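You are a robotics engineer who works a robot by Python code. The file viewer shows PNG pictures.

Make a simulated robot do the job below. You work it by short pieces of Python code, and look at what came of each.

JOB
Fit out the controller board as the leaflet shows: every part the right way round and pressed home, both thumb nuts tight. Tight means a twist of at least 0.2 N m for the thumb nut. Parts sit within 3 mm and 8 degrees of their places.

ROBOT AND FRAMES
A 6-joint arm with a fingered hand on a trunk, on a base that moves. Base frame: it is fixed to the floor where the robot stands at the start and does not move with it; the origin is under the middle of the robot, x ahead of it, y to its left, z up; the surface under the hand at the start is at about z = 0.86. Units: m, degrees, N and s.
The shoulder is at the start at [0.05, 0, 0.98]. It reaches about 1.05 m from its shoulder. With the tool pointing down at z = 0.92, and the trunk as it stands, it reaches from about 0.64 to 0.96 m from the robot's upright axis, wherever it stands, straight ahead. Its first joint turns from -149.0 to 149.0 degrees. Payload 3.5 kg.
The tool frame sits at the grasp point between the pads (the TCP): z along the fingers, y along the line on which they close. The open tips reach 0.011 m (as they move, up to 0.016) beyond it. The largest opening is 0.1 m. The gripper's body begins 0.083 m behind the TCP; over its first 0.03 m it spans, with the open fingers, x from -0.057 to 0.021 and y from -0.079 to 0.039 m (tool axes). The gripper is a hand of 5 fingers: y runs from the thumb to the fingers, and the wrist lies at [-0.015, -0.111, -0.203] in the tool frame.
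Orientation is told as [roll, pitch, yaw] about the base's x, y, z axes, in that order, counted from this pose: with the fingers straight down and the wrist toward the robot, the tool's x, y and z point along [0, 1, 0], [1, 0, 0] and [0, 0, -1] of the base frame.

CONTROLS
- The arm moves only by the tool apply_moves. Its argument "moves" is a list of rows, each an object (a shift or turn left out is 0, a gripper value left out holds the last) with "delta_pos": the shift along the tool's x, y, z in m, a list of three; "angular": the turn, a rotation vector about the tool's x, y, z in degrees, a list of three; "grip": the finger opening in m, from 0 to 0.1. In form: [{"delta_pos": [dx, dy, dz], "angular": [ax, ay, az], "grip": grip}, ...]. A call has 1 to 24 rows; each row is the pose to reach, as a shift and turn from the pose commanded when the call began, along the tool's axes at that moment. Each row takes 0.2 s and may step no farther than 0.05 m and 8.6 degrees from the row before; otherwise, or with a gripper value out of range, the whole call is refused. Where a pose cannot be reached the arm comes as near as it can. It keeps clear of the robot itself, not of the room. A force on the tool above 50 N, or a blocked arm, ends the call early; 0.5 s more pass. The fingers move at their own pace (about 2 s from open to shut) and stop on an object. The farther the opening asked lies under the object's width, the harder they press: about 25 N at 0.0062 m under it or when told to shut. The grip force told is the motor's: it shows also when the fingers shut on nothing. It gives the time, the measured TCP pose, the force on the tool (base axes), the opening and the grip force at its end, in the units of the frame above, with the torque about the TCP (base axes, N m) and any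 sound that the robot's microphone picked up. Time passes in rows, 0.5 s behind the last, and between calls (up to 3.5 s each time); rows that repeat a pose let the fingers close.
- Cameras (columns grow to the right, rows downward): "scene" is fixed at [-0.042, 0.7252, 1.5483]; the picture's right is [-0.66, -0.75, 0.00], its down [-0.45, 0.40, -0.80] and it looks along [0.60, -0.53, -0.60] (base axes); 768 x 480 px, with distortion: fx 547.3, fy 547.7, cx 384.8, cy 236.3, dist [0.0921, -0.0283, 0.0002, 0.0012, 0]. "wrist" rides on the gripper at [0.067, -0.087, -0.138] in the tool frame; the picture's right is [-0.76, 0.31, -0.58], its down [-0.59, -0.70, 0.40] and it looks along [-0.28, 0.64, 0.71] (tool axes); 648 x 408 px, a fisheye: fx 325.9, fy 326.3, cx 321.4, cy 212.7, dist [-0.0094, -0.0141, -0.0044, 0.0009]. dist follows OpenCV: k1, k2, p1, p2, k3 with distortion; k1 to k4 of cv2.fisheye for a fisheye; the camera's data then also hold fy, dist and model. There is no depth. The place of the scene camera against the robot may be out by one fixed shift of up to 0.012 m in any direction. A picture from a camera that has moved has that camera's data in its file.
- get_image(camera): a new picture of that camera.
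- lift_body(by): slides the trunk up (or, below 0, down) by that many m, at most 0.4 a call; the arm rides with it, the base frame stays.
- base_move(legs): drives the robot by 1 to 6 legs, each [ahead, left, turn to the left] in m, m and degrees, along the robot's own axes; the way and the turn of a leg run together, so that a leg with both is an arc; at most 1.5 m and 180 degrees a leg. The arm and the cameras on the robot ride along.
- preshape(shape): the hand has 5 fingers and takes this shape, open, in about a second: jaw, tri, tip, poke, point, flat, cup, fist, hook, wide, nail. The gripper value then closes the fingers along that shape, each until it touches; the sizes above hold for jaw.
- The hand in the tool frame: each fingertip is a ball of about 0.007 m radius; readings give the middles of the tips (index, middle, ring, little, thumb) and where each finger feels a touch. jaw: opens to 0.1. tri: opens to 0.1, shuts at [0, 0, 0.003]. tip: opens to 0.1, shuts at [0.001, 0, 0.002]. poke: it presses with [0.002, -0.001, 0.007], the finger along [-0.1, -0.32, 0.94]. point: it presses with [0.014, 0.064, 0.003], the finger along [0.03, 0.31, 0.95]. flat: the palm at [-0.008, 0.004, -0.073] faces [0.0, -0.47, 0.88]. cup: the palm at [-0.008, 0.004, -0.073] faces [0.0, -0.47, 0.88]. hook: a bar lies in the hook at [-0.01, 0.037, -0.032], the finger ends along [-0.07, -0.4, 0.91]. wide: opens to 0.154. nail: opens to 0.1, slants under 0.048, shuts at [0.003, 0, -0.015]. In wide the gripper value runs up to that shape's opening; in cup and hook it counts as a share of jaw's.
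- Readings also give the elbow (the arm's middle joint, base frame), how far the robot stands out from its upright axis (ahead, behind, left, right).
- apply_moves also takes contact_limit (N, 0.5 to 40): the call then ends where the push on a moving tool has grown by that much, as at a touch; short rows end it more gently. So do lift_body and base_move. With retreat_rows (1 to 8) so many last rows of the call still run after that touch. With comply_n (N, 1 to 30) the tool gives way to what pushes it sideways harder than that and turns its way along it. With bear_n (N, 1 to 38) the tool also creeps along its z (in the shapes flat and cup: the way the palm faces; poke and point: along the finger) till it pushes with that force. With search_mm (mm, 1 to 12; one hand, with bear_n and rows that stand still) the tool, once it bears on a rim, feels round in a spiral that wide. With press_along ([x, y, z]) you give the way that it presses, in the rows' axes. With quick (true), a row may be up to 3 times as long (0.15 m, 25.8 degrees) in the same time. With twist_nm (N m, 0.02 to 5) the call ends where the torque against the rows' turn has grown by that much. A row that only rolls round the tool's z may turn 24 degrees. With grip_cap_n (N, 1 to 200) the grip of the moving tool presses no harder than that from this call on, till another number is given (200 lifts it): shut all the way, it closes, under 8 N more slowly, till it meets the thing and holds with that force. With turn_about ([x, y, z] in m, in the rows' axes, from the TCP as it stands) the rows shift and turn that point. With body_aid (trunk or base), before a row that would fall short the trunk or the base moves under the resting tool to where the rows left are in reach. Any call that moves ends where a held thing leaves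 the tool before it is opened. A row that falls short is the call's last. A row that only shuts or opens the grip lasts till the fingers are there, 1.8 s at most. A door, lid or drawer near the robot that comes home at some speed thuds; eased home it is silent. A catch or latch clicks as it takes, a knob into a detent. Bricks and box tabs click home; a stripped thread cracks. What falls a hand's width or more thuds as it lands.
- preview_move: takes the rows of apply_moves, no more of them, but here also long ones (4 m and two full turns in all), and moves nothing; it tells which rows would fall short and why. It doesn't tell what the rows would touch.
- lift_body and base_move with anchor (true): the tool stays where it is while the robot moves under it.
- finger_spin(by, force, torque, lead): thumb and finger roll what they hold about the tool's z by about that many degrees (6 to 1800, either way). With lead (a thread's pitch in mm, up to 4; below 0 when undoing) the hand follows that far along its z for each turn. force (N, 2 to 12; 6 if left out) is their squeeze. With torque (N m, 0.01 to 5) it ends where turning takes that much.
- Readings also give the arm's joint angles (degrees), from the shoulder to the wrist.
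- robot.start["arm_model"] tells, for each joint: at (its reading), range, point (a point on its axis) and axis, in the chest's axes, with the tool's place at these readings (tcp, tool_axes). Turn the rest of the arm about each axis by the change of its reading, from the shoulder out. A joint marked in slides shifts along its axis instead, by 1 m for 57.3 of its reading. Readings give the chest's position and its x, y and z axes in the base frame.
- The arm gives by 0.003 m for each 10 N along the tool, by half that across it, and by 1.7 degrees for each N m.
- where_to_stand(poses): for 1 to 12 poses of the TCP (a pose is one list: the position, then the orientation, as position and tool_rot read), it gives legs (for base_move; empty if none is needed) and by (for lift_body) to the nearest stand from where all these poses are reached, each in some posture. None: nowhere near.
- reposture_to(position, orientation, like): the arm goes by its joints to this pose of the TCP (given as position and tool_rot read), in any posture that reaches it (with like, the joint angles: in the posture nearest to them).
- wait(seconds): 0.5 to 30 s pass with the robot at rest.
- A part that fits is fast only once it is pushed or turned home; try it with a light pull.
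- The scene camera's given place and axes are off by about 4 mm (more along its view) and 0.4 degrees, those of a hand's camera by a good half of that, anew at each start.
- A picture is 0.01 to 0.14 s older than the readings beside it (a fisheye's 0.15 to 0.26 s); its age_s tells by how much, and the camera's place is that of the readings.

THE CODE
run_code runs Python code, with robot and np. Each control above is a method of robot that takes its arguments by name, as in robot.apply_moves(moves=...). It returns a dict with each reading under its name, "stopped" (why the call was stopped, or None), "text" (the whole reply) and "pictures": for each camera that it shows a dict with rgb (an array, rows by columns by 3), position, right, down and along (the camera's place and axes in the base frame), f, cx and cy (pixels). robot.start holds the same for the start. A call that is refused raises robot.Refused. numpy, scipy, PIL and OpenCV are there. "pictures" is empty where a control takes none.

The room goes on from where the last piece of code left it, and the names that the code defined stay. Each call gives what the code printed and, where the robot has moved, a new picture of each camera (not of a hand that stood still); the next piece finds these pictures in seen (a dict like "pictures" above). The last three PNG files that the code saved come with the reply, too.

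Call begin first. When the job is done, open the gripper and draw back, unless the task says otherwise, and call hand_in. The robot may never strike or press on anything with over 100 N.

Request:
begin()

```text
The code runs in /workdir/runs/start0.
time_s: 0.0
position: [0.7415, 0.003, 1.1891]
tool_rot: [-0.1, 0.0, 0.0]
wrist_force: [-0.2, -0.1, 0.6]
ft_torque: [0.02, 0.01, 0.0]
width: 0.1001
grasp_force: 0.0
shape: jaw
fingertips: [[0.0052, 0.0548, 0.0005], [-0.0115, 0.0575, 0.0039], [-0.0285, 0.0575, -0.0006], [-0.043, 0.0533, -0.0209], [-0.0005, -0.0577, 0.0039]]
joint angles: [1.2, 125.3, 0.0, 13.3, 0.7, -88.3, -1.0]
elbow: [0.5494, -0.0099, 1.3332]
trunk travel left (down, up): [-0.475, 0.235]
robot x, y, heading: [-0.0037, -0.0023, -0.0]
stands out: [0.813, 0.331, 0.31, 0.31]
chest position: [0.0005, 0.0012, 0.9794]
chest axes: [[1.0, 0.0, 0.0005], [0.0, 1.0, -0.0006], [-0.0005, 0.0006, 1.0]]
at 0 s; pictures: scene, wrist
```

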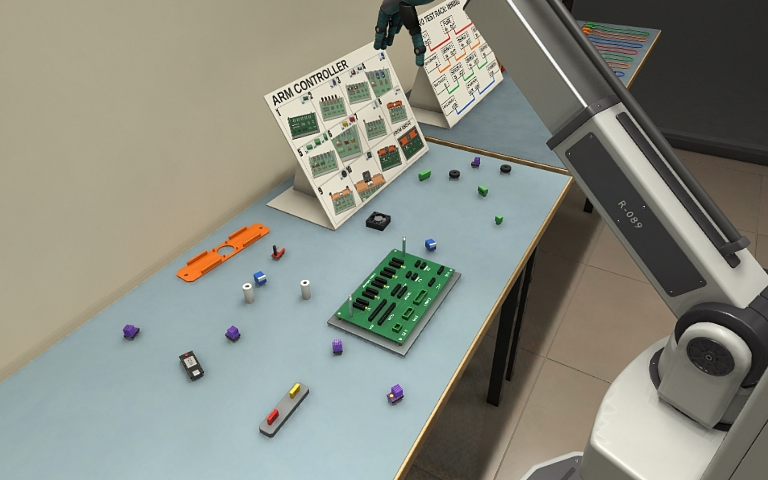

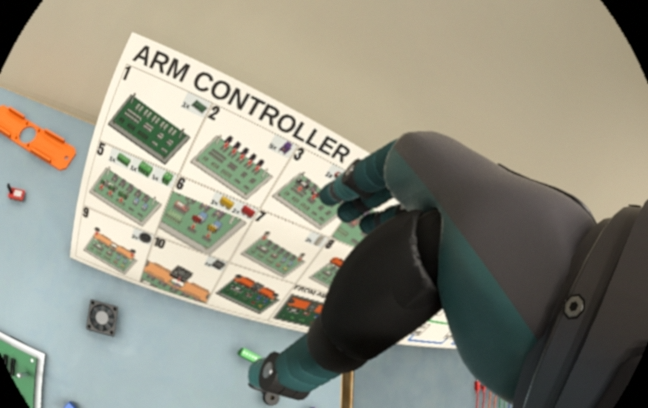

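```python
import cv2, os, json
from PIL import Image
print(robot.start.keys())
for k,v in robot.start.items():
    if k!='pictures': print(k, ':', v)
for c,p in robot.start['pictures'].items():
    print(c,{k:(v if k!='rgb' else v.shape) for k,v in p.items()})
print(os.getcwd(), os.listdir('.'))
im=robot.start['pictures']['scene']['rgb']
Image.fromarray(im).resize((1536,960),Image.LANCZOS).save('s.png')
```

```text
dict_keys(['stopped', 'text', 'time_s', 'position', 'tool_rot', 'wrist_force', 'ft_torque', 'width', 'grasp_force', 'shape', 'fingertips', 'joint angles', 'elbow', 'trunk travel left (down, up)', 'robot x, y, heading', 'stands out', 'chest position', 'chest axes', 'pictures', 'arm_model'])
stopped : None
text : time_s: 0.0
position: [0.7415, 0.003, 1.1891]
tool_rot: [-0.1, 0.0, 0.0]
wrist_force: [-0.2, -0.1, 0.6]
ft_torque: [0.02, 0.01, 0.0]
width: 0.1001
grasp_force: 0.0
shape: jaw
fingertips: [[0.0052, 0.0548, 0.0005], [-0.0115, 0.0575, 0.0039], [-0.0285, 0.0575, -0.0006], [-0.043, 0.0533, -0.0209], [-0.0005, -0.0577, 0.0039]]
joint angles: [1.2, 125.3, 0.0, 13.3, 0.7, -88.3, -1.0]
elbow: [0.5494, -0.0099, 1.3332]
trunk travel left (down, up): [-0.475, 0.235]
robot x, y, heading: [-0.0037, -0.0023, -0.0]
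stands out: [0.813, 0.331, 0.31, 0.31]
chest position: [0.0005, 0.0012, 0.9794]
chest axes: [[1.0, 0.0, 0.0005], [0.0, 1.0, -0.0006], [-0.0005, 0.0006, 1.0]]
time_s : 0.0
position : [0.7415, 0.003, 1.1891]
tool_rot : [-0.1, 0.0, 0.0]
wrist_force : [-0.2, -0.1, 0.6]
ft_torque : [0.02, 0.01, 0.0]
width : 0.1001
grasp_force : 0.0
shape : jaw
fingertips : [[0.0052, 0.0548, 0.0005], [-0.0115, 0.0575, 0.0039], [-0.0285, 0.0575, -0.0006], [-0.043, 0.0533, -0.0209], [-0.0005, -0.0577, 0.0039]]
joint angles : [1.2, 125.3, 0.0, 13.3, 0.7, -88.3, -1.0]
elbow : [0.5494, -0.0099, 1.3332]
trunk travel left (down, up) : [-0.475, 0.235]
robot x, y, heading : [-0.0037, -0.0023, -0.0]
stands out : [0.813, 0.331, 0.31, 0.31]
chest position : [0.0005, 0.0012, 0.9794]
chest axes : [[1.0, 0.0, 0.0005], [0.0, 1.0, -0.0006], [-0.0005, 0.0006, 1.0]]
arm_model : {'at': [1.21, 125.33, 0.0, 13.34, 0.73, -88.34, -0.99], 'range': [[-147.0, 147.0], [38.0, 138.0], [0.0, 0.0], [0.0, 19.0], [-164.0, 164.0], [-115.0, 115.0], [-172.0, 172.0]], 'point': [[0.0505, -0.0005, -0.1297], [0.0505, -0.0006, 0.0003], [0.3443, -0.007, 0.2083], [0.5506, -0.0114, 0.3544], [0.5506, -0.0114, 0.3544], [0.6322, -0.0132, 0.4122], [0.6713, -0.0131, 0.3602]], 'axis': [[-0.0005, 0.0006, -1.0], [-0.0211, -0.9998, -0.0006], [0.0, 0.0, 0.0], [0.816, -0.0176, 0.5778], [0.816, -0.0176, 0.5778], [-0.0137, -0.9998, -0.011], [0.6013, 0.0006, -0.799]], 'slides': [False, False, False, True, False, False, False], 'tcp': [0.7433, 0.002, 0.2092], 'tool_axes': [[0.0, 1.0, 0.0007], [1.0, 0.0, -0.0006], [-0.0006, 0.0007, -1.0]]}
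scene {'position': array([-0.042 ,  0.7252,  1.5483]), 'right': array([-0.6633, -0.7484,  0.    ]), 'down': array([-0.4464,  0.3956, -0.8026]), 'along': array([ 0.6007, -0.5324, -0.5965]), 'f': 547.3, 'cx': 384.8, 'cy': 236.3, 'fy': 547.7, 'dist': array([ 0.0921, -0.0283,  0.0002,  0.0012,  0.    ]), 'model': 'radial', 'age_s': 0.096, 'rgb': (480, 768, 3)}
wrist {'position': array([0.6563, 0.0692, 1.3267]), 'right': array([ 0.3063, -0.7569,  0.5773]), 'down': array([-0.7038, -0.5884, -0.398 ]), 'along': array([ 0.6409, -0.2844, -0.713 ]), 'f': 325.9, 'cx': 321.4, 'cy': 212.7, 'fy': 326.3, 'dist': array([-0.0094, -0.0141, -0.0044,  0.0009]), 'model': 'fisheye', 'age_s': 0.182, 'rgb': (408, 648, 3)}
/workdir/runs/start0 ['now.json', '.link', '.new', '.mark', '.shown', 'printed.txt', 'pics']
at 0 s; pictures: s.png
```

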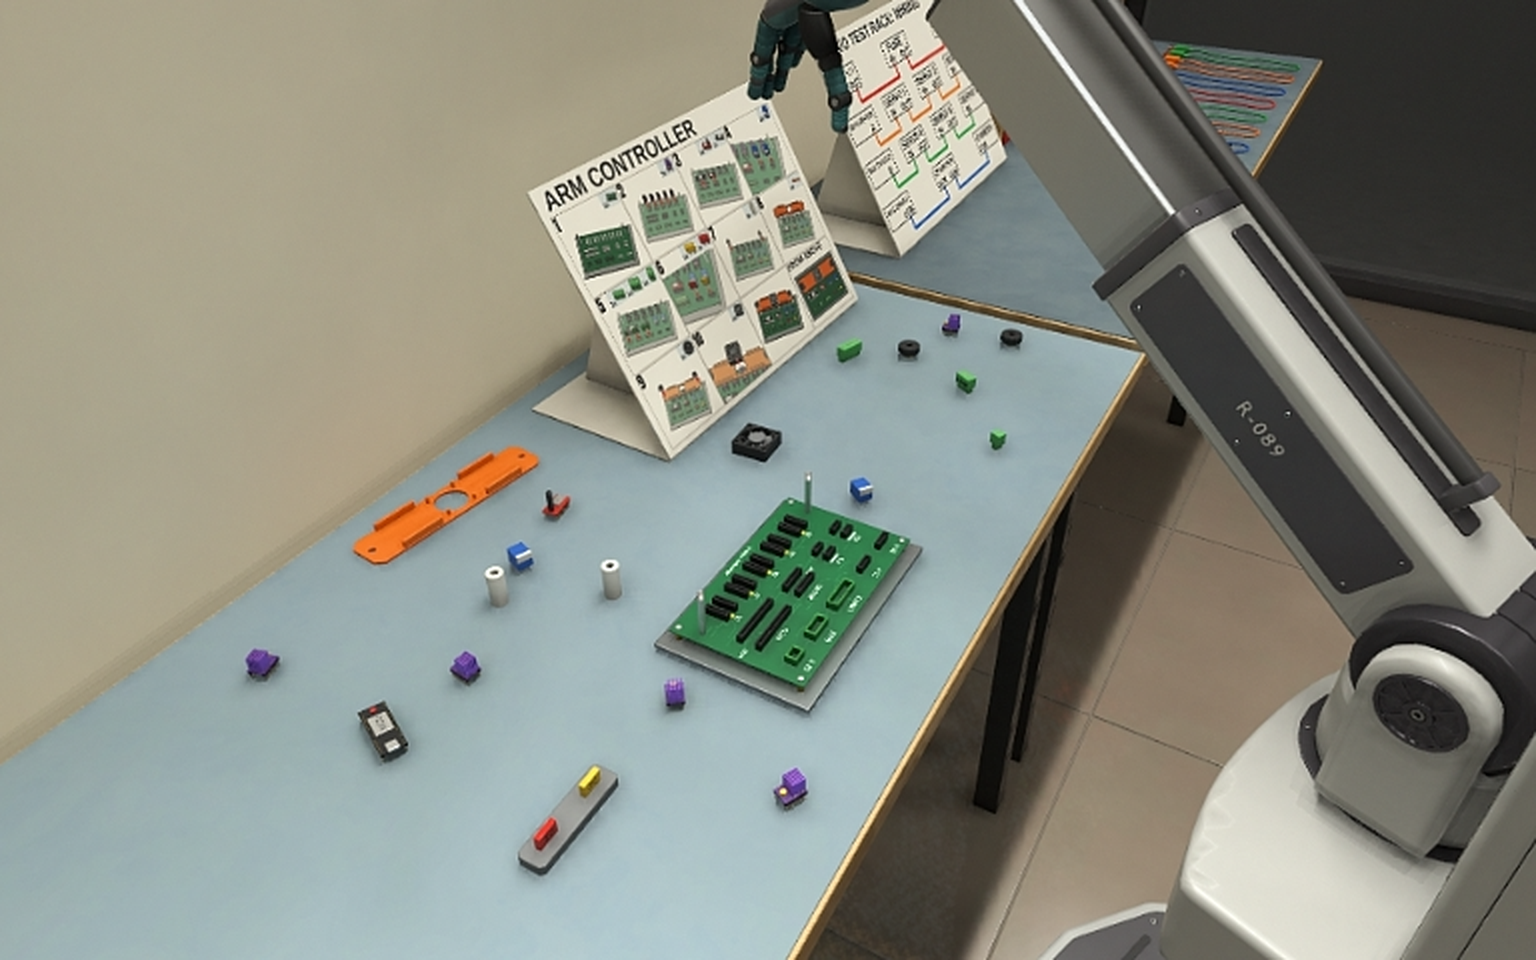

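```python
import time
lib = r'''
import numpy as np, cv2, json, pickle, time
from PIL import Image, ImageDraw
from scipy.spatial.transform import Rotation as Rot
R0=np.array([[0,1,0],[1,0,0],[0,0,-1.]]).T
def rpy2R(rpy): return Rot.from_euler('xyz',rpy,degrees=True).as_matrix()@R0
def R2rpy(R): return Rot.from_matrix(R@R0.T).as_euler('xyz',degrees=True)
def camR(p):
    M=np.array([p['right'],p['down'],p['along']],float).T
    u,s,vt=np.linalg.svd(M); return u@vt
def Kof(p): return np.array([[p['f'],0,p['cx']],[0,p['fy'],p['cy']],[0,0,1.]])
def proj(p,X):
    X=np.atleast_2d(np.array(X,float)); Xc=(X-p['position'])@camR(p)
    if p['model']=='fisheye':
        r=np.hypot(Xc[:,0],Xc[:,1]); th=np.arctan2(r,Xc[:,2]); k=p['dist']
        td=th*(1+k[0]*th**2+k[1]*th**4+k[2]*th**6+k[3]*th**8)
        s=td/np.maximum(r,1e-12)
        return np.stack([p['f']*Xc[:,0]*s+p['cx'],p['fy']*Xc[:,1]*s+p['cy']],1)
    x=Xc[:,0]/Xc[:,2]; y=Xc[:,1]/Xc[:,2]; k1,k2,p1,p2,k3=p['dist']; r2=x*x+y*y
    d=1+k1*r2+k2*r2**2+k3*r2**3
    xd=x*d+2*p1*x*y+p2*(r2+2*x*x); yd=y*d+p1*(r2+2*y*y)+2*p2*x*y
    return np.stack([p['f']*xd+p['cx'],p['fy']*yd+p['cy']],1)
def rays(p,uv):
    uv=np.atleast_2d(np.array(uv,float))
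    if p['model']=='fisheye':
        x=(uv[:,0]-p['cx'])/p['f']; y=(uv[:,1]-p['cy'])/p['fy']; td=np.hypot(x,y); th=td.copy(); k=p['dist']
        for i in range(20): th=td/(1+k[0]*th**2+k[1]*th**4+k[2]*th**6+k[3]*th**8)
        s=np.sin(th)/np.maximum(td,1e-12)
        d=np.stack([x*s,y*s,np.cos(th)],1)
    else:
        n=cv2.undistortPoints(uv.reshape(-1,1,2),Kof(p),np.array(p['dist'],float)).reshape(-1,2)
        d=np.c_[n,np.ones(len(n))]; d/=np.linalg.norm(d,axis=1)[:,None]
    return d@camR(p).T
def onz(p,uv,z):
    d=rays(p,uv); t=(z-p['position'][2])/d[:,2]
    return p['position']+d*t[:,None]
def tri(obs):
    A=np.zeros((3,3)); b=np.zeros(3)
    for p,uv in obs:
        d=rays(p,uv)[0]; M=np.eye(3)-np.outer(d,d); A+=M; b+=M@p['position']
    X=np.linalg.solve(A,b)
    return X,[np.round(proj(p,X)[0]-np.array(uv),1).tolist() for p,uv in obs]
def warp(p,X,H,W):
    uv=proj(p,X).astype(np.float32)
    return cv2.remap(p['rgb'],uv[:,0].reshape(H,W),uv[:,1].reshape(H,W),cv2.INTER_CUBIC)
def planeview(p,o,ex,ey,w,h,res):
    W=int(round(w/res)); H=int(round(h/res))
    a,b=np.meshgrid((np.arange(W)-W/2)*res,(np.arange(H)-H/2)*res)
    X=np.array(o)+a.reshape(-1,1)*np.array(ex)+b.reshape(-1,1)*np.array(ey)
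    return warp(p,X,H,W)
def ortho(p,c,w,h=None,res=0.0002,grid=0.01):
    # picture up = +x, picture right = -y
    h=h or w
    im=planeview(p,c,[0,-1,0],[-1,0,0],w,h,res)
    H,W=im.shape[:2]
    if grid:
        im=im.copy()
        for y in np.arange(np.ceil((c[1]-w/2)/grid),np.floor((c[1]+w/2)/grid)+1)*grid:
            u=int(round(W/2-(y-c[1])/res)); cv2.line(im,(u,0),(u,8),(255,255,0),1); cv2.putText(im,'%d'%round(y*1000),(u-12,20),0,0.35,(255,255,0),1)
            for x in np.arange(np.ceil((c[0]-h/2)/grid),np.floor((c[0]+h/2)/grid)+1)*grid:
                v=int(round(H/2-(x-c[0])/res)); cv2.circle(im,(u,v),1,(255,0,255),-1)
        for x in np.arange(np.ceil((c[0]-h/2)/grid),np.floor((c[0]+h/2)/grid)+1)*grid:
            v=int(round(H/2-(x-c[0])/res)); cv2.line(im,(0,v),(8,v),(255,255,0),1); cv2.putText(im,'%d'%round(x*1000),(10,v+4),0,0.35,(255,255,0),1)
    return im
def vcam(p,target,size,N=800,up=(0,0,1),M=None):
    # virtual pinhole aimed at target; size = width in m at target
    d=np.array(target,float)-p['position']; L=np.linalg.norm(d); d/=L
    r=np.cross(d,up); r/=np.linalg.norm(r); dn=np.cross(d,r)
    M=M or N
    im=planeview(p,target,r,dn,size,size*M/N,size/N)
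    f=L/(size/N)
    return dict(rgb=im,position=p['position'],right=r,down=dn,along=d,f=f,fy=f,cx=im.shape[1]/2,cy=im.shape[0]/2,dist=np.zeros(5),model='radial')
def save(im,n): Image.fromarray(np.ascontiguousarray(im)).save(n)
def crop(p,u0,v0,u1,v1,s=4):
    im=p['rgb'] if isinstance(p,dict) else p
    return cv2.resize(im[v0:v1,u0:u1],None,fx=s,fy=s,interpolation=cv2.INTER_CUBIC)
'''
open('lib.py','w').write(lib); exec(lib)
S0=robot.start['pictures']['scene']; W0=robot.start['pictures']['wrist']
pts=dict(mcu=(191,366),d1=(130,332),d2=(233,334),d3=(337,347),d4=(396,394),d5=(476,162),fuseR=(272,416),fuseY=(295,390),sp1=(248,297),sp2=(306,294),b1=(260,279),b2=(431,245),joy=(278,254),fan=(378,221),or1=(186,275),or2=(260,229),g1=(424,175),g2=(483,191),g3=(499,219),n1=(454,175),n2=(505,169),bc1=(327,323),bc2=(404,355),bc3=(461,275),lf1=(335,229),lf2=(429,150))
for k,v in pts.items(): print(k,np.round(onz(S0,v,0.865)[0],3))
save(ortho(S0,[0.65,0.1,0.865],1.1,0.7,0.0008,0.05),'o.png')
```

```text
mcu [0.593 0.569 0.865]
d1 [0.728 0.611 0.865]
d2 [0.61  0.488 0.865]
d3 [0.471 0.376 0.865]
d4 [0.338 0.366 0.865]
d5 [ 0.729 -0.269  0.865]
fuseR [0.43  0.524 0.865]
fuseY [0.445 0.475 0.865]
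sp1 [0.673 0.423 0.865]
sp2 [0.609 0.341 0.865]
b1 [0.701 0.381 0.865]
b2 [0.561 0.064 0.865]
joy [0.743 0.315 0.865]
fan [0.698 0.089 0.865]
or1 [0.804 0.478 0.865]
or2 [0.841 0.296 0.865]
g1 [ 0.771 -0.124  0.865]
g2 [ 0.627 -0.175  0.865]
g3 [ 0.529 -0.112  0.865]
n1 [ 0.722 -0.179  0.865]
n2 [ 0.658 -0.295  0.865]
bc1 [0.525 0.356 0.865]
bc2 [0.385 0.305 0.865]
bc3 [0.457 0.089 0.865]
lf1 [0.736 0.177 0.865]
lf2 [ 0.855 -0.226  0.865]
at 0 s; pictures: o.png
```

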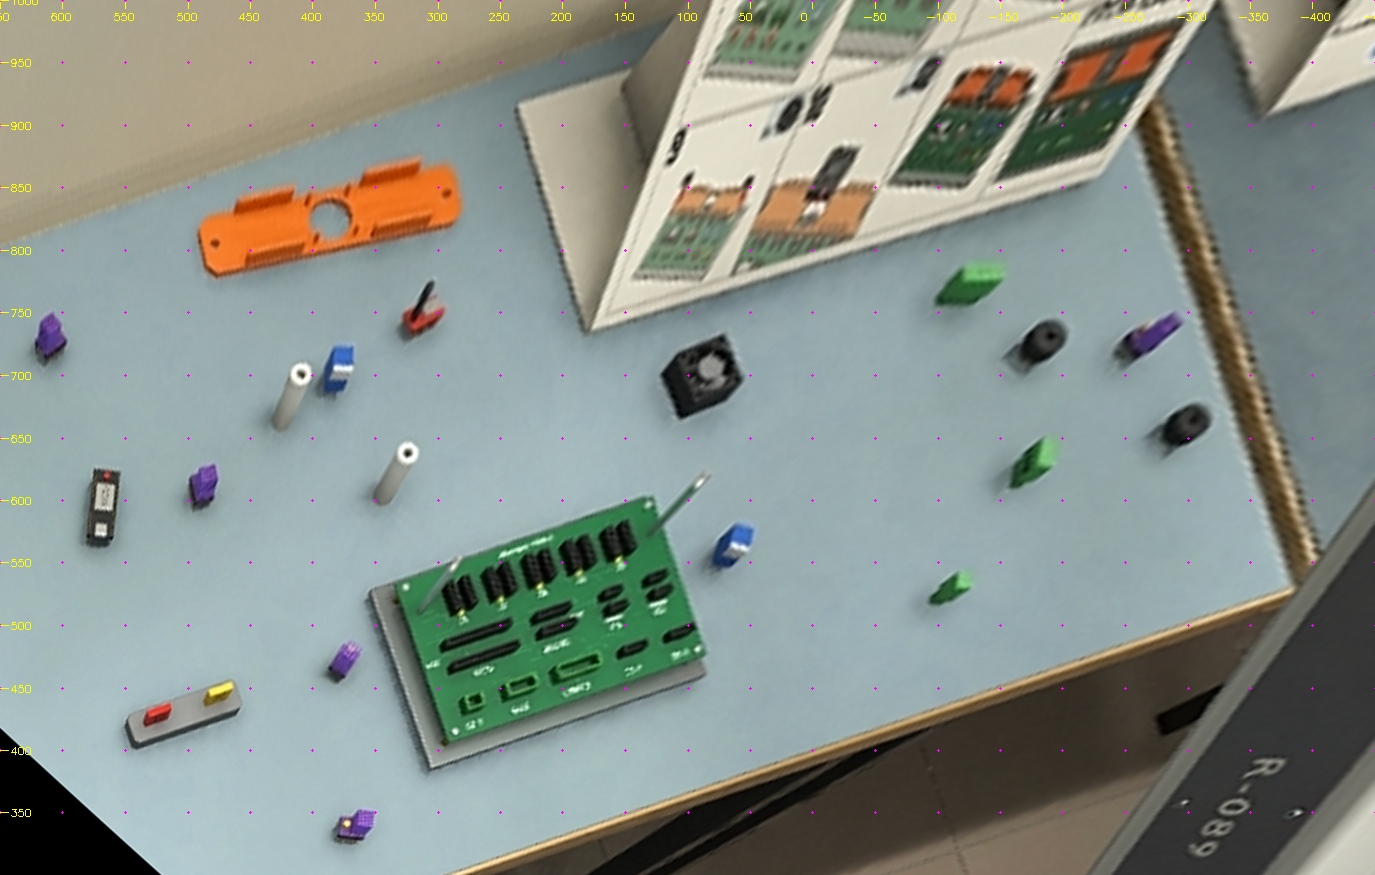

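```python
TL,e=tri([(S0,(264.5,96)),(W0,(133,33))]); print(TL,e)
BL,e=tri([(S0,(335,229)),(W0,(70,258))]); print(BL,e)
BR=onz(S0,(429,150),0.86)[0]; print(BR)
ex=(BR-BL); ex[2]=0; Lw=np.linalg.norm(ex); ex/=Lw
ey=BL-TL; ey-=ex*(ey@ex); Lh=np.linalg.norm(ey); ey/=Lh
nl=np.cross(ex,ey); print(Lw,Lh,ex,ey,nl)
LC=TL+ex*Lw/2+ey*Lh/2
save(planeview(W0,LC,ex,ey,0.46,0.34,0.0004),'l.png')
lib2=r'''
class G: pass
g=G(); g.log=[]
def upd(r):
    g.r=r; g.p=np.array(r['position'],float); g.R=rpy2R(r['tool_rot'])
    return r
def brief(r,pre=''):
    print(pre,'pos',r['position'],'rot',r['tool_rot'],'F',r['wrist_force'],'T',r['ft_torque'],'w',r['width'],'gf',r['grasp_force'],'STOP:' +str(r['stopped']) if r['stopped'] else '')
def rows_to(p0,R0_,p1,R1,step=0.04,astep=7.5,grip=None,n=None):
    d=R0_.T@(np.array(p1)-p0); rv=np.degrees(Rot.from_matrix(R0_.T@R1).as_rotvec())
    n=n or max(1,int(np.ceil(max(np.linalg.norm(d)/step,np.linalg.norm(rv)/astep))))
    rows=[]
    for i in range(1,n+1):
        row=dict(delta_pos=(d*i/n).tolist(),angular=(rv*i/n).tolist())
        if grip is not None: row['grip']=float(grip)
        rows.append(row)
    return rows
def preview(p1,R1):
    d=g.R.T@(np.array(p1)-g.p); rv=np.degrees(Rot.from_matrix(g.R.T@R1).as_rotvec())
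    n=min(24,max(1,int(np.ceil(max(np.linalg.norm(d)/0.04,np.linalg.norm(rv)/7.5)))))
    return robot.preview_move(moves=rows_to(g.p,g.R,p1,R1,n=n))
CAMP=np.array([0.067,-0.087,-0.138])
'''
open('lib2.py','w').write(lib2); exec(lib2)
upd(robot.start)
print(g.R.T@(W0['position']-g.p), g.R.T@camR(W0))
```

```text
[0.86239904 0.22993666 1.13373912] [[0.3, 0.3], [0.3, -0.8]]
[0.72322799 0.18867616 0.87795709] [[-0.9, -0.3], [0.1, 1.5]]
[ 0.8614616  -0.23289794  0.86      ]
0.44365893894970176 0.2940717376712594 [ 0.31157629 -0.95022114  0.        ] [-0.46885226 -0.15373606 -0.86979468] [ 0.82649729  0.2710074  -0.49341384]
[ 0.06595974 -0.0852     -0.13771533] [[-0.75790953 -0.58770345 -0.28315686]
 [ 0.30632277 -0.70383557  0.64092265]
 [-0.57596832  0.39902399  0.71347064]]
at 0 s; pictures: l.png
```

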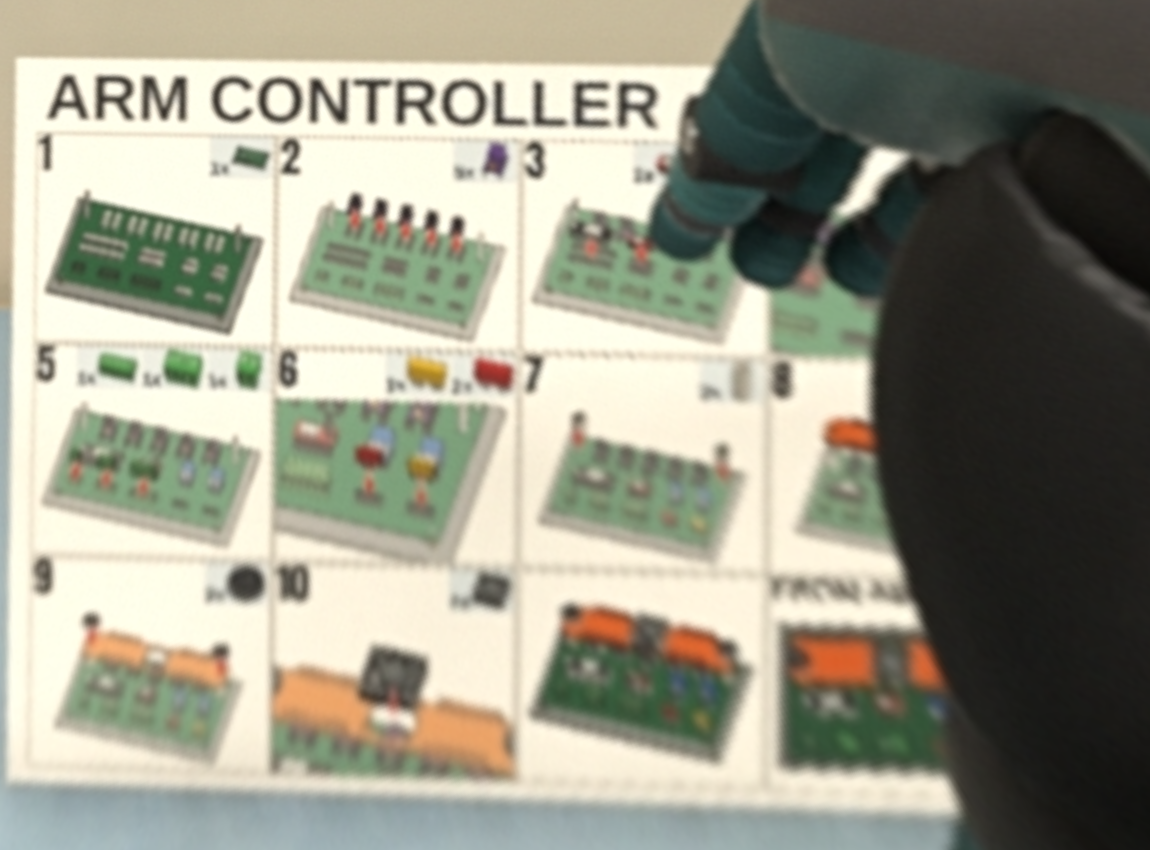

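```python
lib3=r'''
WR=np.array([-0.0152,-0.1111,-0.203]); FAX=np.array([0,0.6013,0.799])
def ik(p,R,base=None,zs=None):
    # rough: returns yaw, elevation, length, wrist bend
    if base is None: base=(g.r['chest position'][0],g.r['chest position'][1],np.degrees(np.arctan2(g.r['chest axes'][0][1],g.r['chest axes'][0][0])))
    if zs is None: zs=g.r['chest position'][2]
    h=np.radians(base[2]); sh=np.array([base[0]+0.05*np.cos(h),base[1]+0.05*np.sin(h),zs])
    w=np.array(p)+R@WR; d=w-sh; L=np.linalg.norm(d); u=d/L
    return dict(yaw=round(np.degrees(np.arctan2(d[1],d[0]))-base[2],1),el=round(np.degrees(np.arcsin(u[2])),1),L=round(L,3),bend=round(np.degrees(np.arccos(u@(R@FAX))),1),ok=bool(0.485<L<0.807 and u@(R@FAX)>np.cos(np.radians(113))))
CAMR=camR(dict(right=[-0.75791,0.30632,-0.57597],down=[-0.5877,-0.70384,0.39902],along=[-0.28316,0.64092,0.71347]))
def tool_from_cam(pic):
    R=camR(pic)@CAMR.T
    return pic['position']-R@CAMP,R
def box(lo,hi): return np.array([[x,y,z] for x in (lo[0],hi[0]) for y in (lo[1],hi[1]) for z in (lo[2],hi[2])])
FIST=box([-0.058,-0.053,-0.127],[0.028,0.04,-0.009])
JAW=box([-0.058,-0.068,-0.127],[0.024,0.067,0.011])
def lookpose(T,v,D,px,Rnom):
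    dt=CAMR@(rays(dict(position=np.zeros(3),right=[1,0,0],down=[0,1,0],along=[0,0,1],f=325.9,fy=326.3,cx=321.4,cy=212.7,dist=[-0.0094,-0.0141,-0.0044,0.0009],model='fisheye'),px)[0])
    v=np.array(v,float)/np.linalg.norm(v); a=Rnom@dt; ax=np.cross(a,v)
    R=Rot.from_rotvec(ax/max(np.linalg.norm(ax),1e-9)*np.arctan2(np.linalg.norm(ax),a@v)).as_matrix()@Rnom
    return np.array(T)-v*D-R@CAMP,R
def move(p1,R1=None,step=0.04,astep=7.5,grip=None,hold=0,quiet=False,**kw):
    # g.cp,g.cR: commanded pose as tracked
    R1=g.cR if R1 is None else R1
    p1=np.array(p1,float)
    d=np.linalg.norm(p1-g.cp); rv=Rot.from_matrix(g.cR.T@R1).as_rotvec()
    n=max(1,int(np.ceil(max(d/step,np.degrees(np.linalg.norm(rv))/astep))))
    k=int(np.ceil(n/(24-hold))); pa,Ra=g.cp.copy(),g.cR.copy()
    for i in range(1,k+1):
        pi=pa+(p1-pa)*i/k; Ri=Ra@Rot.from_rotvec(rv*i/k).as_matrix()
        rows=rows_to(g.cp,g.cR,pi,Ri,step,astep,grip)
        if i==k: rows+= [rows[-1]]*hold
        r=upd(robot.apply_moves(moves=rows[:24],**kw))
        g.cp,g.cR=pi,Ri
        if r['stopped'] or np.linalg.norm(g.p-pi)>0.008:
            g.cp,g.cR=g.p.copy(),g.R.copy(); print('OFF/STOP',r['text'][:0],r['stopped'],np.round(g.p-pi,4)); break
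    if not quiet: brief(r)
    return r
def shot(cam='wrist'):
    return robot.get_image(camera=cam)['pictures'][cam]
'''
open('lib3.py','w').write(lib3); exec(lib3)
g.cp,g.cR=tool_from_cam(W0); print(g.cp,R2rpy(g.cR))
r=upd(robot.preshape(shape='fist')); brief(r); print(r['text'])
def panel(i,j): return TL+ex*(0.06+0.099*j)+ey*(0.075+0.087*i)
for i in range(3):
  for j in (0,3):
    p,R=lookpose(panel(i,j),nl,0.19,(190,120),rpy2R([0,0,0]))
    P=p+FIST@R.T
    print(i,j,np.round(p,3),np.round(R2rpy(R)),ik(p,R),'clear',np.round(((TL-P)@nl).min(),3),'z',P[:,2].min().round(3),'wrist',np.round(p+R@WR,3))
```

```text
[0.74330061 0.00195999 1.18881717] [-0.09987436 -0.00011255  0.00028762]
 pos [0.7415, 0.0031, 1.1892] rot [-0.2, -0.1, 0.0] F [-0.9, -0.1, 0.4] T [0.0, 0.04, 0.0] w 0.0 gf 0.1 
time_s: 1.6
position: [0.7415, 0.0031, 1.1892]
tool_rot: [-0.2, -0.1, 0.0]
wrist_force: [-0.9, -0.1, 0.4]
ft_torque: [0.0, 0.04, 0.0]
width: 0.0
grasp_force: 0.1
shape: fist
fingertips: [[0.0031, -0.0159, -0.0418], [-0.0099, -0.0182, -0.0383], [-0.0238, -0.0197, -0.0425], [-0.036, -0.0167, -0.0452], [0.0217, 0.0198, -0.0164]]
joint angles: [1.2, 125.3, 0.0, 13.3, 0.7, -88.3, -1.0]
elbow: [0.549, -0.0099, 1.3333]
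trunk travel left (down, up): [-0.475, 0.235]
robot x, y, heading: [-0.0037, -0.0023, -0.0]
stands out: [0.784, 0.331, 0.31, 0.31]
chest position: [0.0004, 0.0012, 0.9794]
chest axes: [[1.0, 0.0, 0.0006], [0.0, 1.0, -0.0006], [-0.0006, 0.0006, 1.0]]
0 0 [0.814 0.056 1.051] [  6. -17.  -1.] {'yaw': np.float64(2.0), 'el': np.float64(21.0), 'L': np.float64(0.64), 'bend': np.float64(56.4), 'ok': True} clear 0.021 z 1.038 wrist [0.648 0.022 1.209]
0 3 [ 0.907 -0.226  1.051] [  6. -17.  -1.] {'yaw': np.float64(-20.8), 'el': np.float64(17.3), 'L': np.float64(0.773), 'bend': np.float64(58.0), 'ok': True} clear 0.021 z 1.038 wrist [ 0.741 -0.26   1.209]
1 0 [0.774 0.043 0.975] [  6. -17.  -1.] {'yaw': np.float64(0.8), 'el': np.float64(15.4), 'L': np.float64(0.578), 'bend': np.float64(50.9), 'ok': True} clear 0.021 z 0.962 wrist [0.607 0.009 1.133]
1 3 [ 0.866 -0.24   0.975] [  6. -17.  -1.] {'yaw': np.float64(-22.9), 'el': np.float64(12.3), 'L': np.float64(0.722), 'bend': np.float64(54.5), 'ok': True} clear 0.021 z 0.962 wrist [ 0.7   -0.274  1.133]
2 0 [0.733 0.029 0.899] [  6. -17.  -1.] {'yaw': np.float64(-0.7), 'el': np.float64(8.6), 'L': np.float64(0.522), 'bend': np.float64(44.3), 'ok': True} clear 0.021 z 0.886 wrist [ 0.566 -0.005  1.057]
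2 3 [ 0.825 -0.253  0.899] [  6. -17.  -1.] {'yaw': np.float64(-25.3), 'el': np.float64(6.6), 'L': np.float64(0.678), 'bend': np.float64(50.8), 'ok': True} clear 0.021 z 0.886 wrist [ 0.659 -0.287  1.057]
at 2 s; pictures: scene, wrist
```

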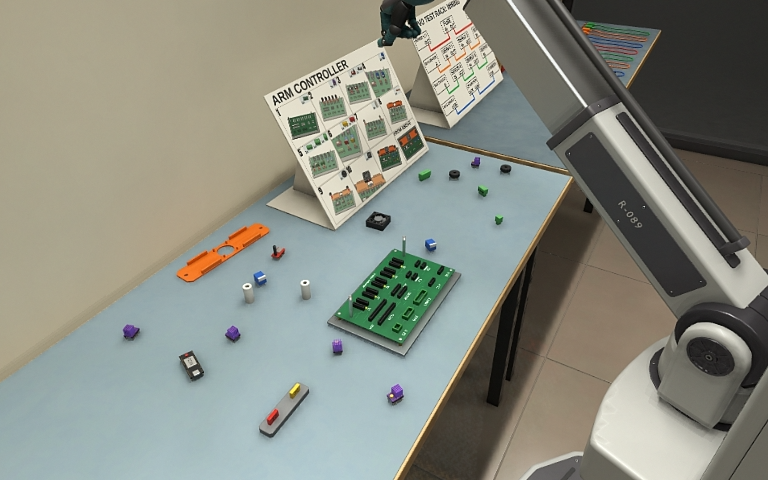

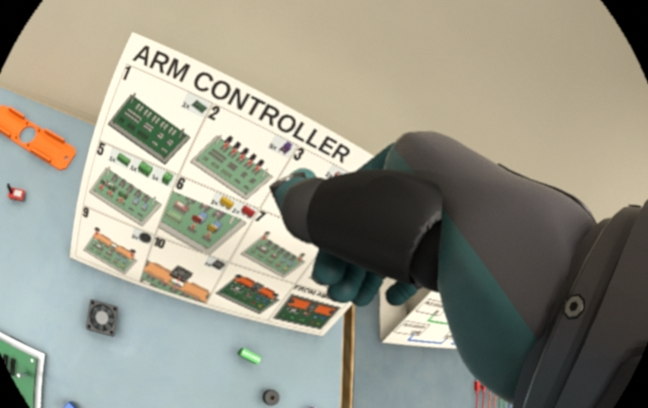

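```python
r=upd(robot.lift_body(by=0.17)); brief(r)
w=shot(); g.cp,g.cR=tool_from_cam(w); print(g.cp)
p,R=lookpose(panel(0,0.5),nl,0.2,(180,130),rpy2R([0,0,0]))
pre=p-nl*0.06
r=move(pre,R); r=move(p,R,hold=2,contact_limit=5)
LV=[]
w=shot(); LV.append(w); print(tool_from_cam(w)[0],p)
save(planeview(w,panel(0,0.5),ex,ey,0.24,0.2,0.0002),'l.png')
```

```text
pos [0.7417, 0.0036, 1.3591] rot [-0.2, 0.0, 0.0] F [0.0, -0.2, -0.3] T [0.03, 0.0, -0.02] w 0.0 gf 0.1 
[0.74288332 0.00257242 1.35962656]
 pos [0.7756, -0.0093, 1.0899] rot [6.6, -19.6, -1.7] F [-0.3, 0.6, 0.0] T [0.01, -0.01, 0.0] w 0.0 gf 0.1 
 pos [0.8244, 0.0051, 1.061] rot [6.6, -19.6, -1.7] F [0.1, 0.4, -0.6] T [-0.02, 0.04, 0.03] w 0.0 gf 0.2 
[0.8256202  0.00412479 1.06000055] [0.82491104 0.00508249 1.06011437]
at 10 s; pictures: scene, wrist, l.png
```

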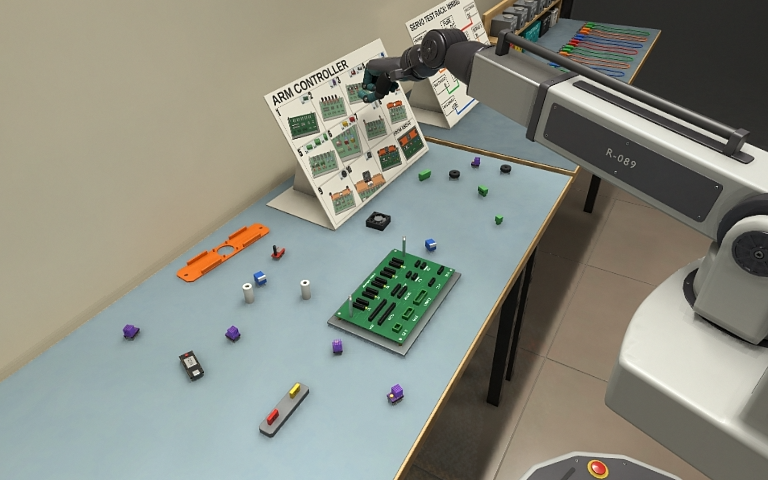

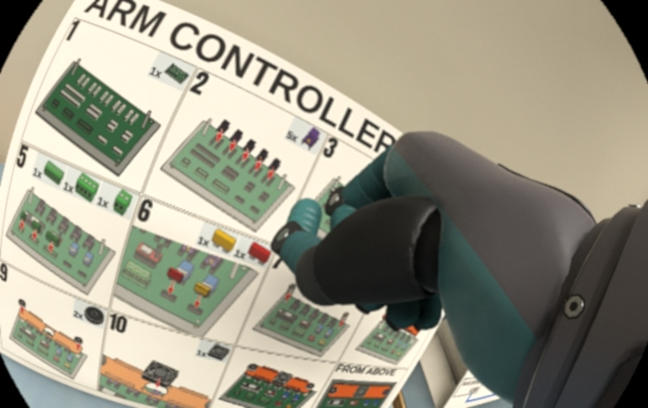

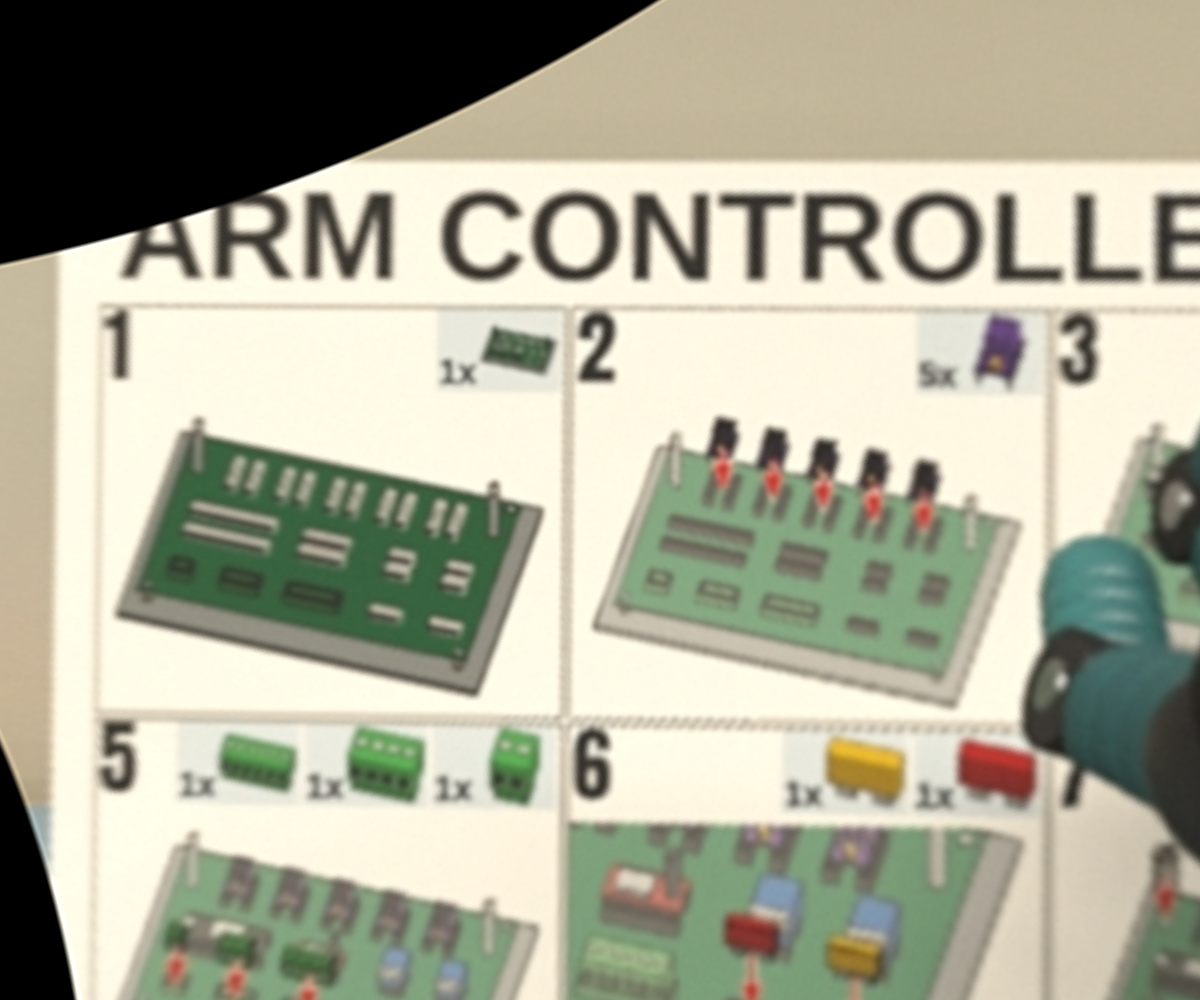

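```python
def panel(i,j): return TL+ex*(0.047+0.097*j)+ey*(0.078+0.084*i)
outs=[]
for (i,j) in [(0,2),(0,3),(1,3),(1,1),(1,0)]:
    p,R=lookpose(panel(i,j),nl,0.19,(180,130),rpy2R([0,0,0]))
    P=p+FIST@R.T; print(np.round(((TL-P)@nl).min(),3),P[:,2].min().round(3),ik(p,R)['ok'])
    r=move(p,R,hold=2,step=0.02)
    ws=[shot() for k in range(4)]; w=ws[-1]; w['rgb']=np.mean([x['rgb'] for x in ws],0).round().astype(np.uint8); LV.append(w)
    outs.append(planeview(w,panel(i,j),ex,ey,0.11,0.1,0.00015))
save(np.hstack(outs[:2]),'l1.png'); save(np.hstack(outs[3:5]),'l2.png'); save(outs[2],'l3.png')
```

```text
0.022 1.037 True
 pos [0.8736, -0.1166, 1.0526] rot [6.6, -19.6, -1.7] F [1.1, 0.6, -0.6] T [0.0, 0.0, -0.02] w 0.0 gf 0.1 
0.022 1.037 True
 pos [0.9029, -0.2088, 1.0524] rot [6.6, -19.6, -1.7] F [-0.5, 1.1, 0.1] T [0.02, -0.03, -0.01] w 0.0 gf 0.0 
0.022 0.964 True
 pos [0.8631, -0.2235, 0.9794] rot [6.6, -19.6, -1.7] F [0.1, -0.7, -0.7] T [0.0, -0.03, 0.0] w 0.0 gf 0.0 
0.022 0.964 True
 pos [0.8021, -0.0375, 0.9803] rot [6.5, -19.6, -1.7] F [-0.2, 0.0, 0.1] T [0.01, -0.03, -0.02] w 0.0 gf 0.2 
0.022 0.964 True
 pos [0.7734, 0.0559, 0.98] rot [6.5, -19.6, -1.7] F [-0.8, -0.5, -0.1] T [-0.02, 0.01, -0.04] w 0.0 gf 0.1
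at 19 s; pictures: scene, wrist, l1.png, l2.png, l3.png
```

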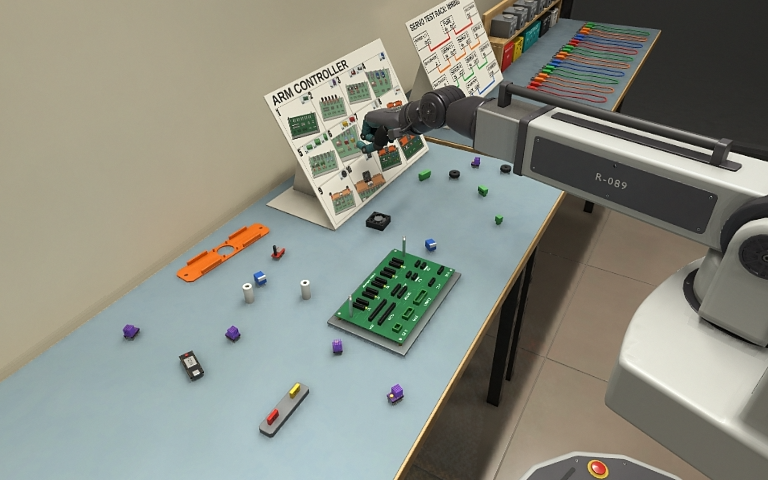

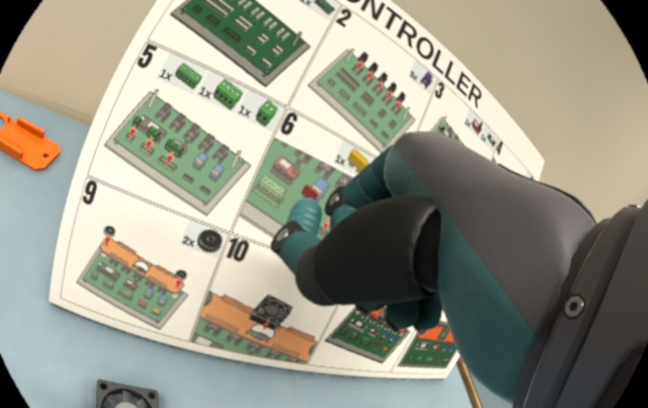

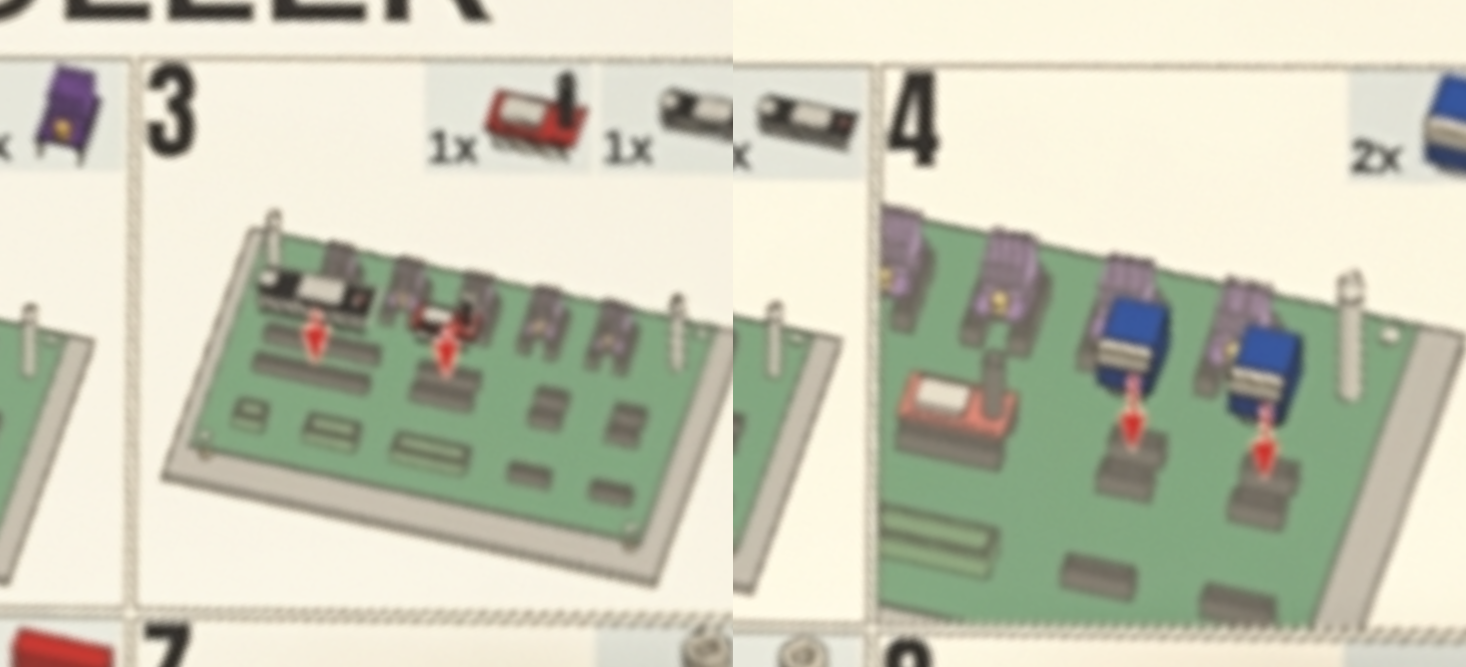

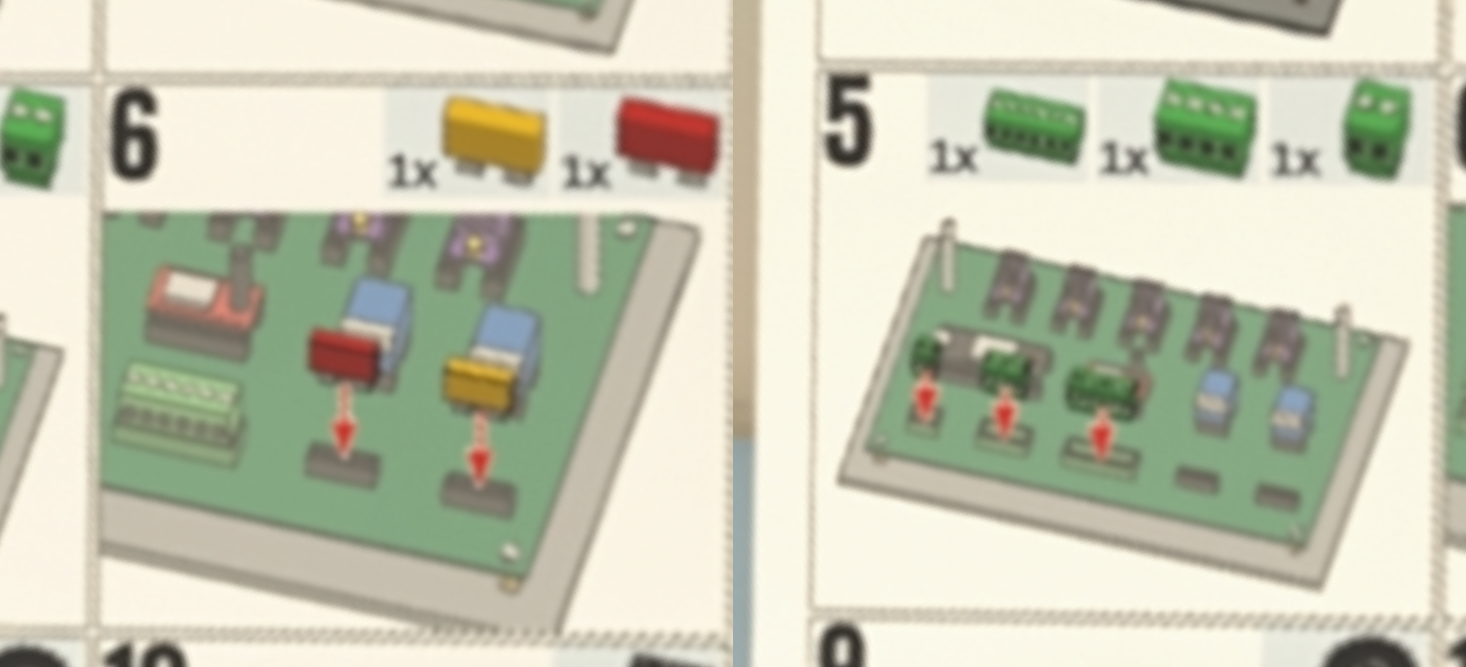

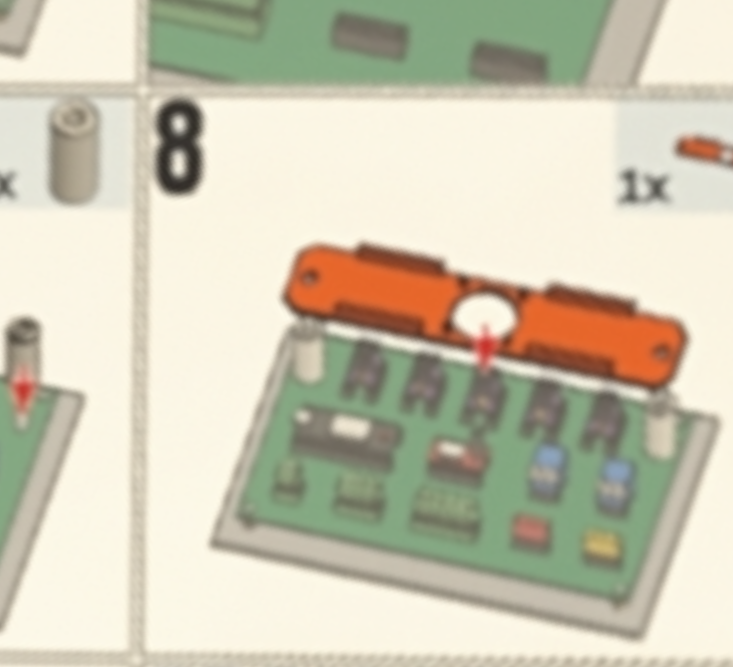

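```python
outs=[]
for (i,j) in [(1.55,0.3),(1.55,1.2),(1.55,2.2),(1.55,3.3)]:
    p,R=lookpose(panel(i,j),nl,0.192,(180,130),rpy2R([0,0,0]))
    P=p+FIST@R.T; print(np.round(((TL-P)@nl).min(),3),P[:,2].min().round(3),ik(p,R)['ok'])
    r=move(p,R,hold=2,step=0.02)
    ws=[shot() for k in range(5)]; w=ws[-1]; w['rgb']=np.mean([x['rgb'] for x in ws],0).round().astype(np.uint8); LV.append(w)
    outs.append(planeview(w,panel(2,int(j))+ex*0.008,ex,ey,0.11,0.1,0.00015))
save(np.hstack(outs[:2]),'l1.png'); save(np.hstack(outs[2:4]),'l2.png')
```

```text
0.024 0.925 True
 pos [0.7594, 0.0217, 0.9392] rot [6.6, -19.6, -1.7] F [1.0, -0.3, -0.2] T [0.02, 0.0, 0.01] w 0.0 gf 0.0 
0.024 0.925 True
 pos [0.7859, -0.0646, 0.9404] rot [6.6, -19.6, -1.7] F [-1.1, -0.5, 0.0] T [0.0, 0.0, 0.0] w 0.0 gf 0.2 
0.024 0.925 True
 pos [0.8156, -0.1564, 0.9397] rot [6.6, -19.6, -1.7] F [-0.8, 1.1, -1.7] T [0.01, -0.03, -0.03] w 0.0 gf 0.0 
0.024 0.925 True
 pos [0.8488, -0.2568, 0.9396] rot [6.7, -19.7, -1.7] F [0.1, 0.6, 0.0] T [0.01, 0.0, 0.0] w 0.0 gf 0.0
at 25 s; pictures: scene, wrist, l1.png, l2.png
```

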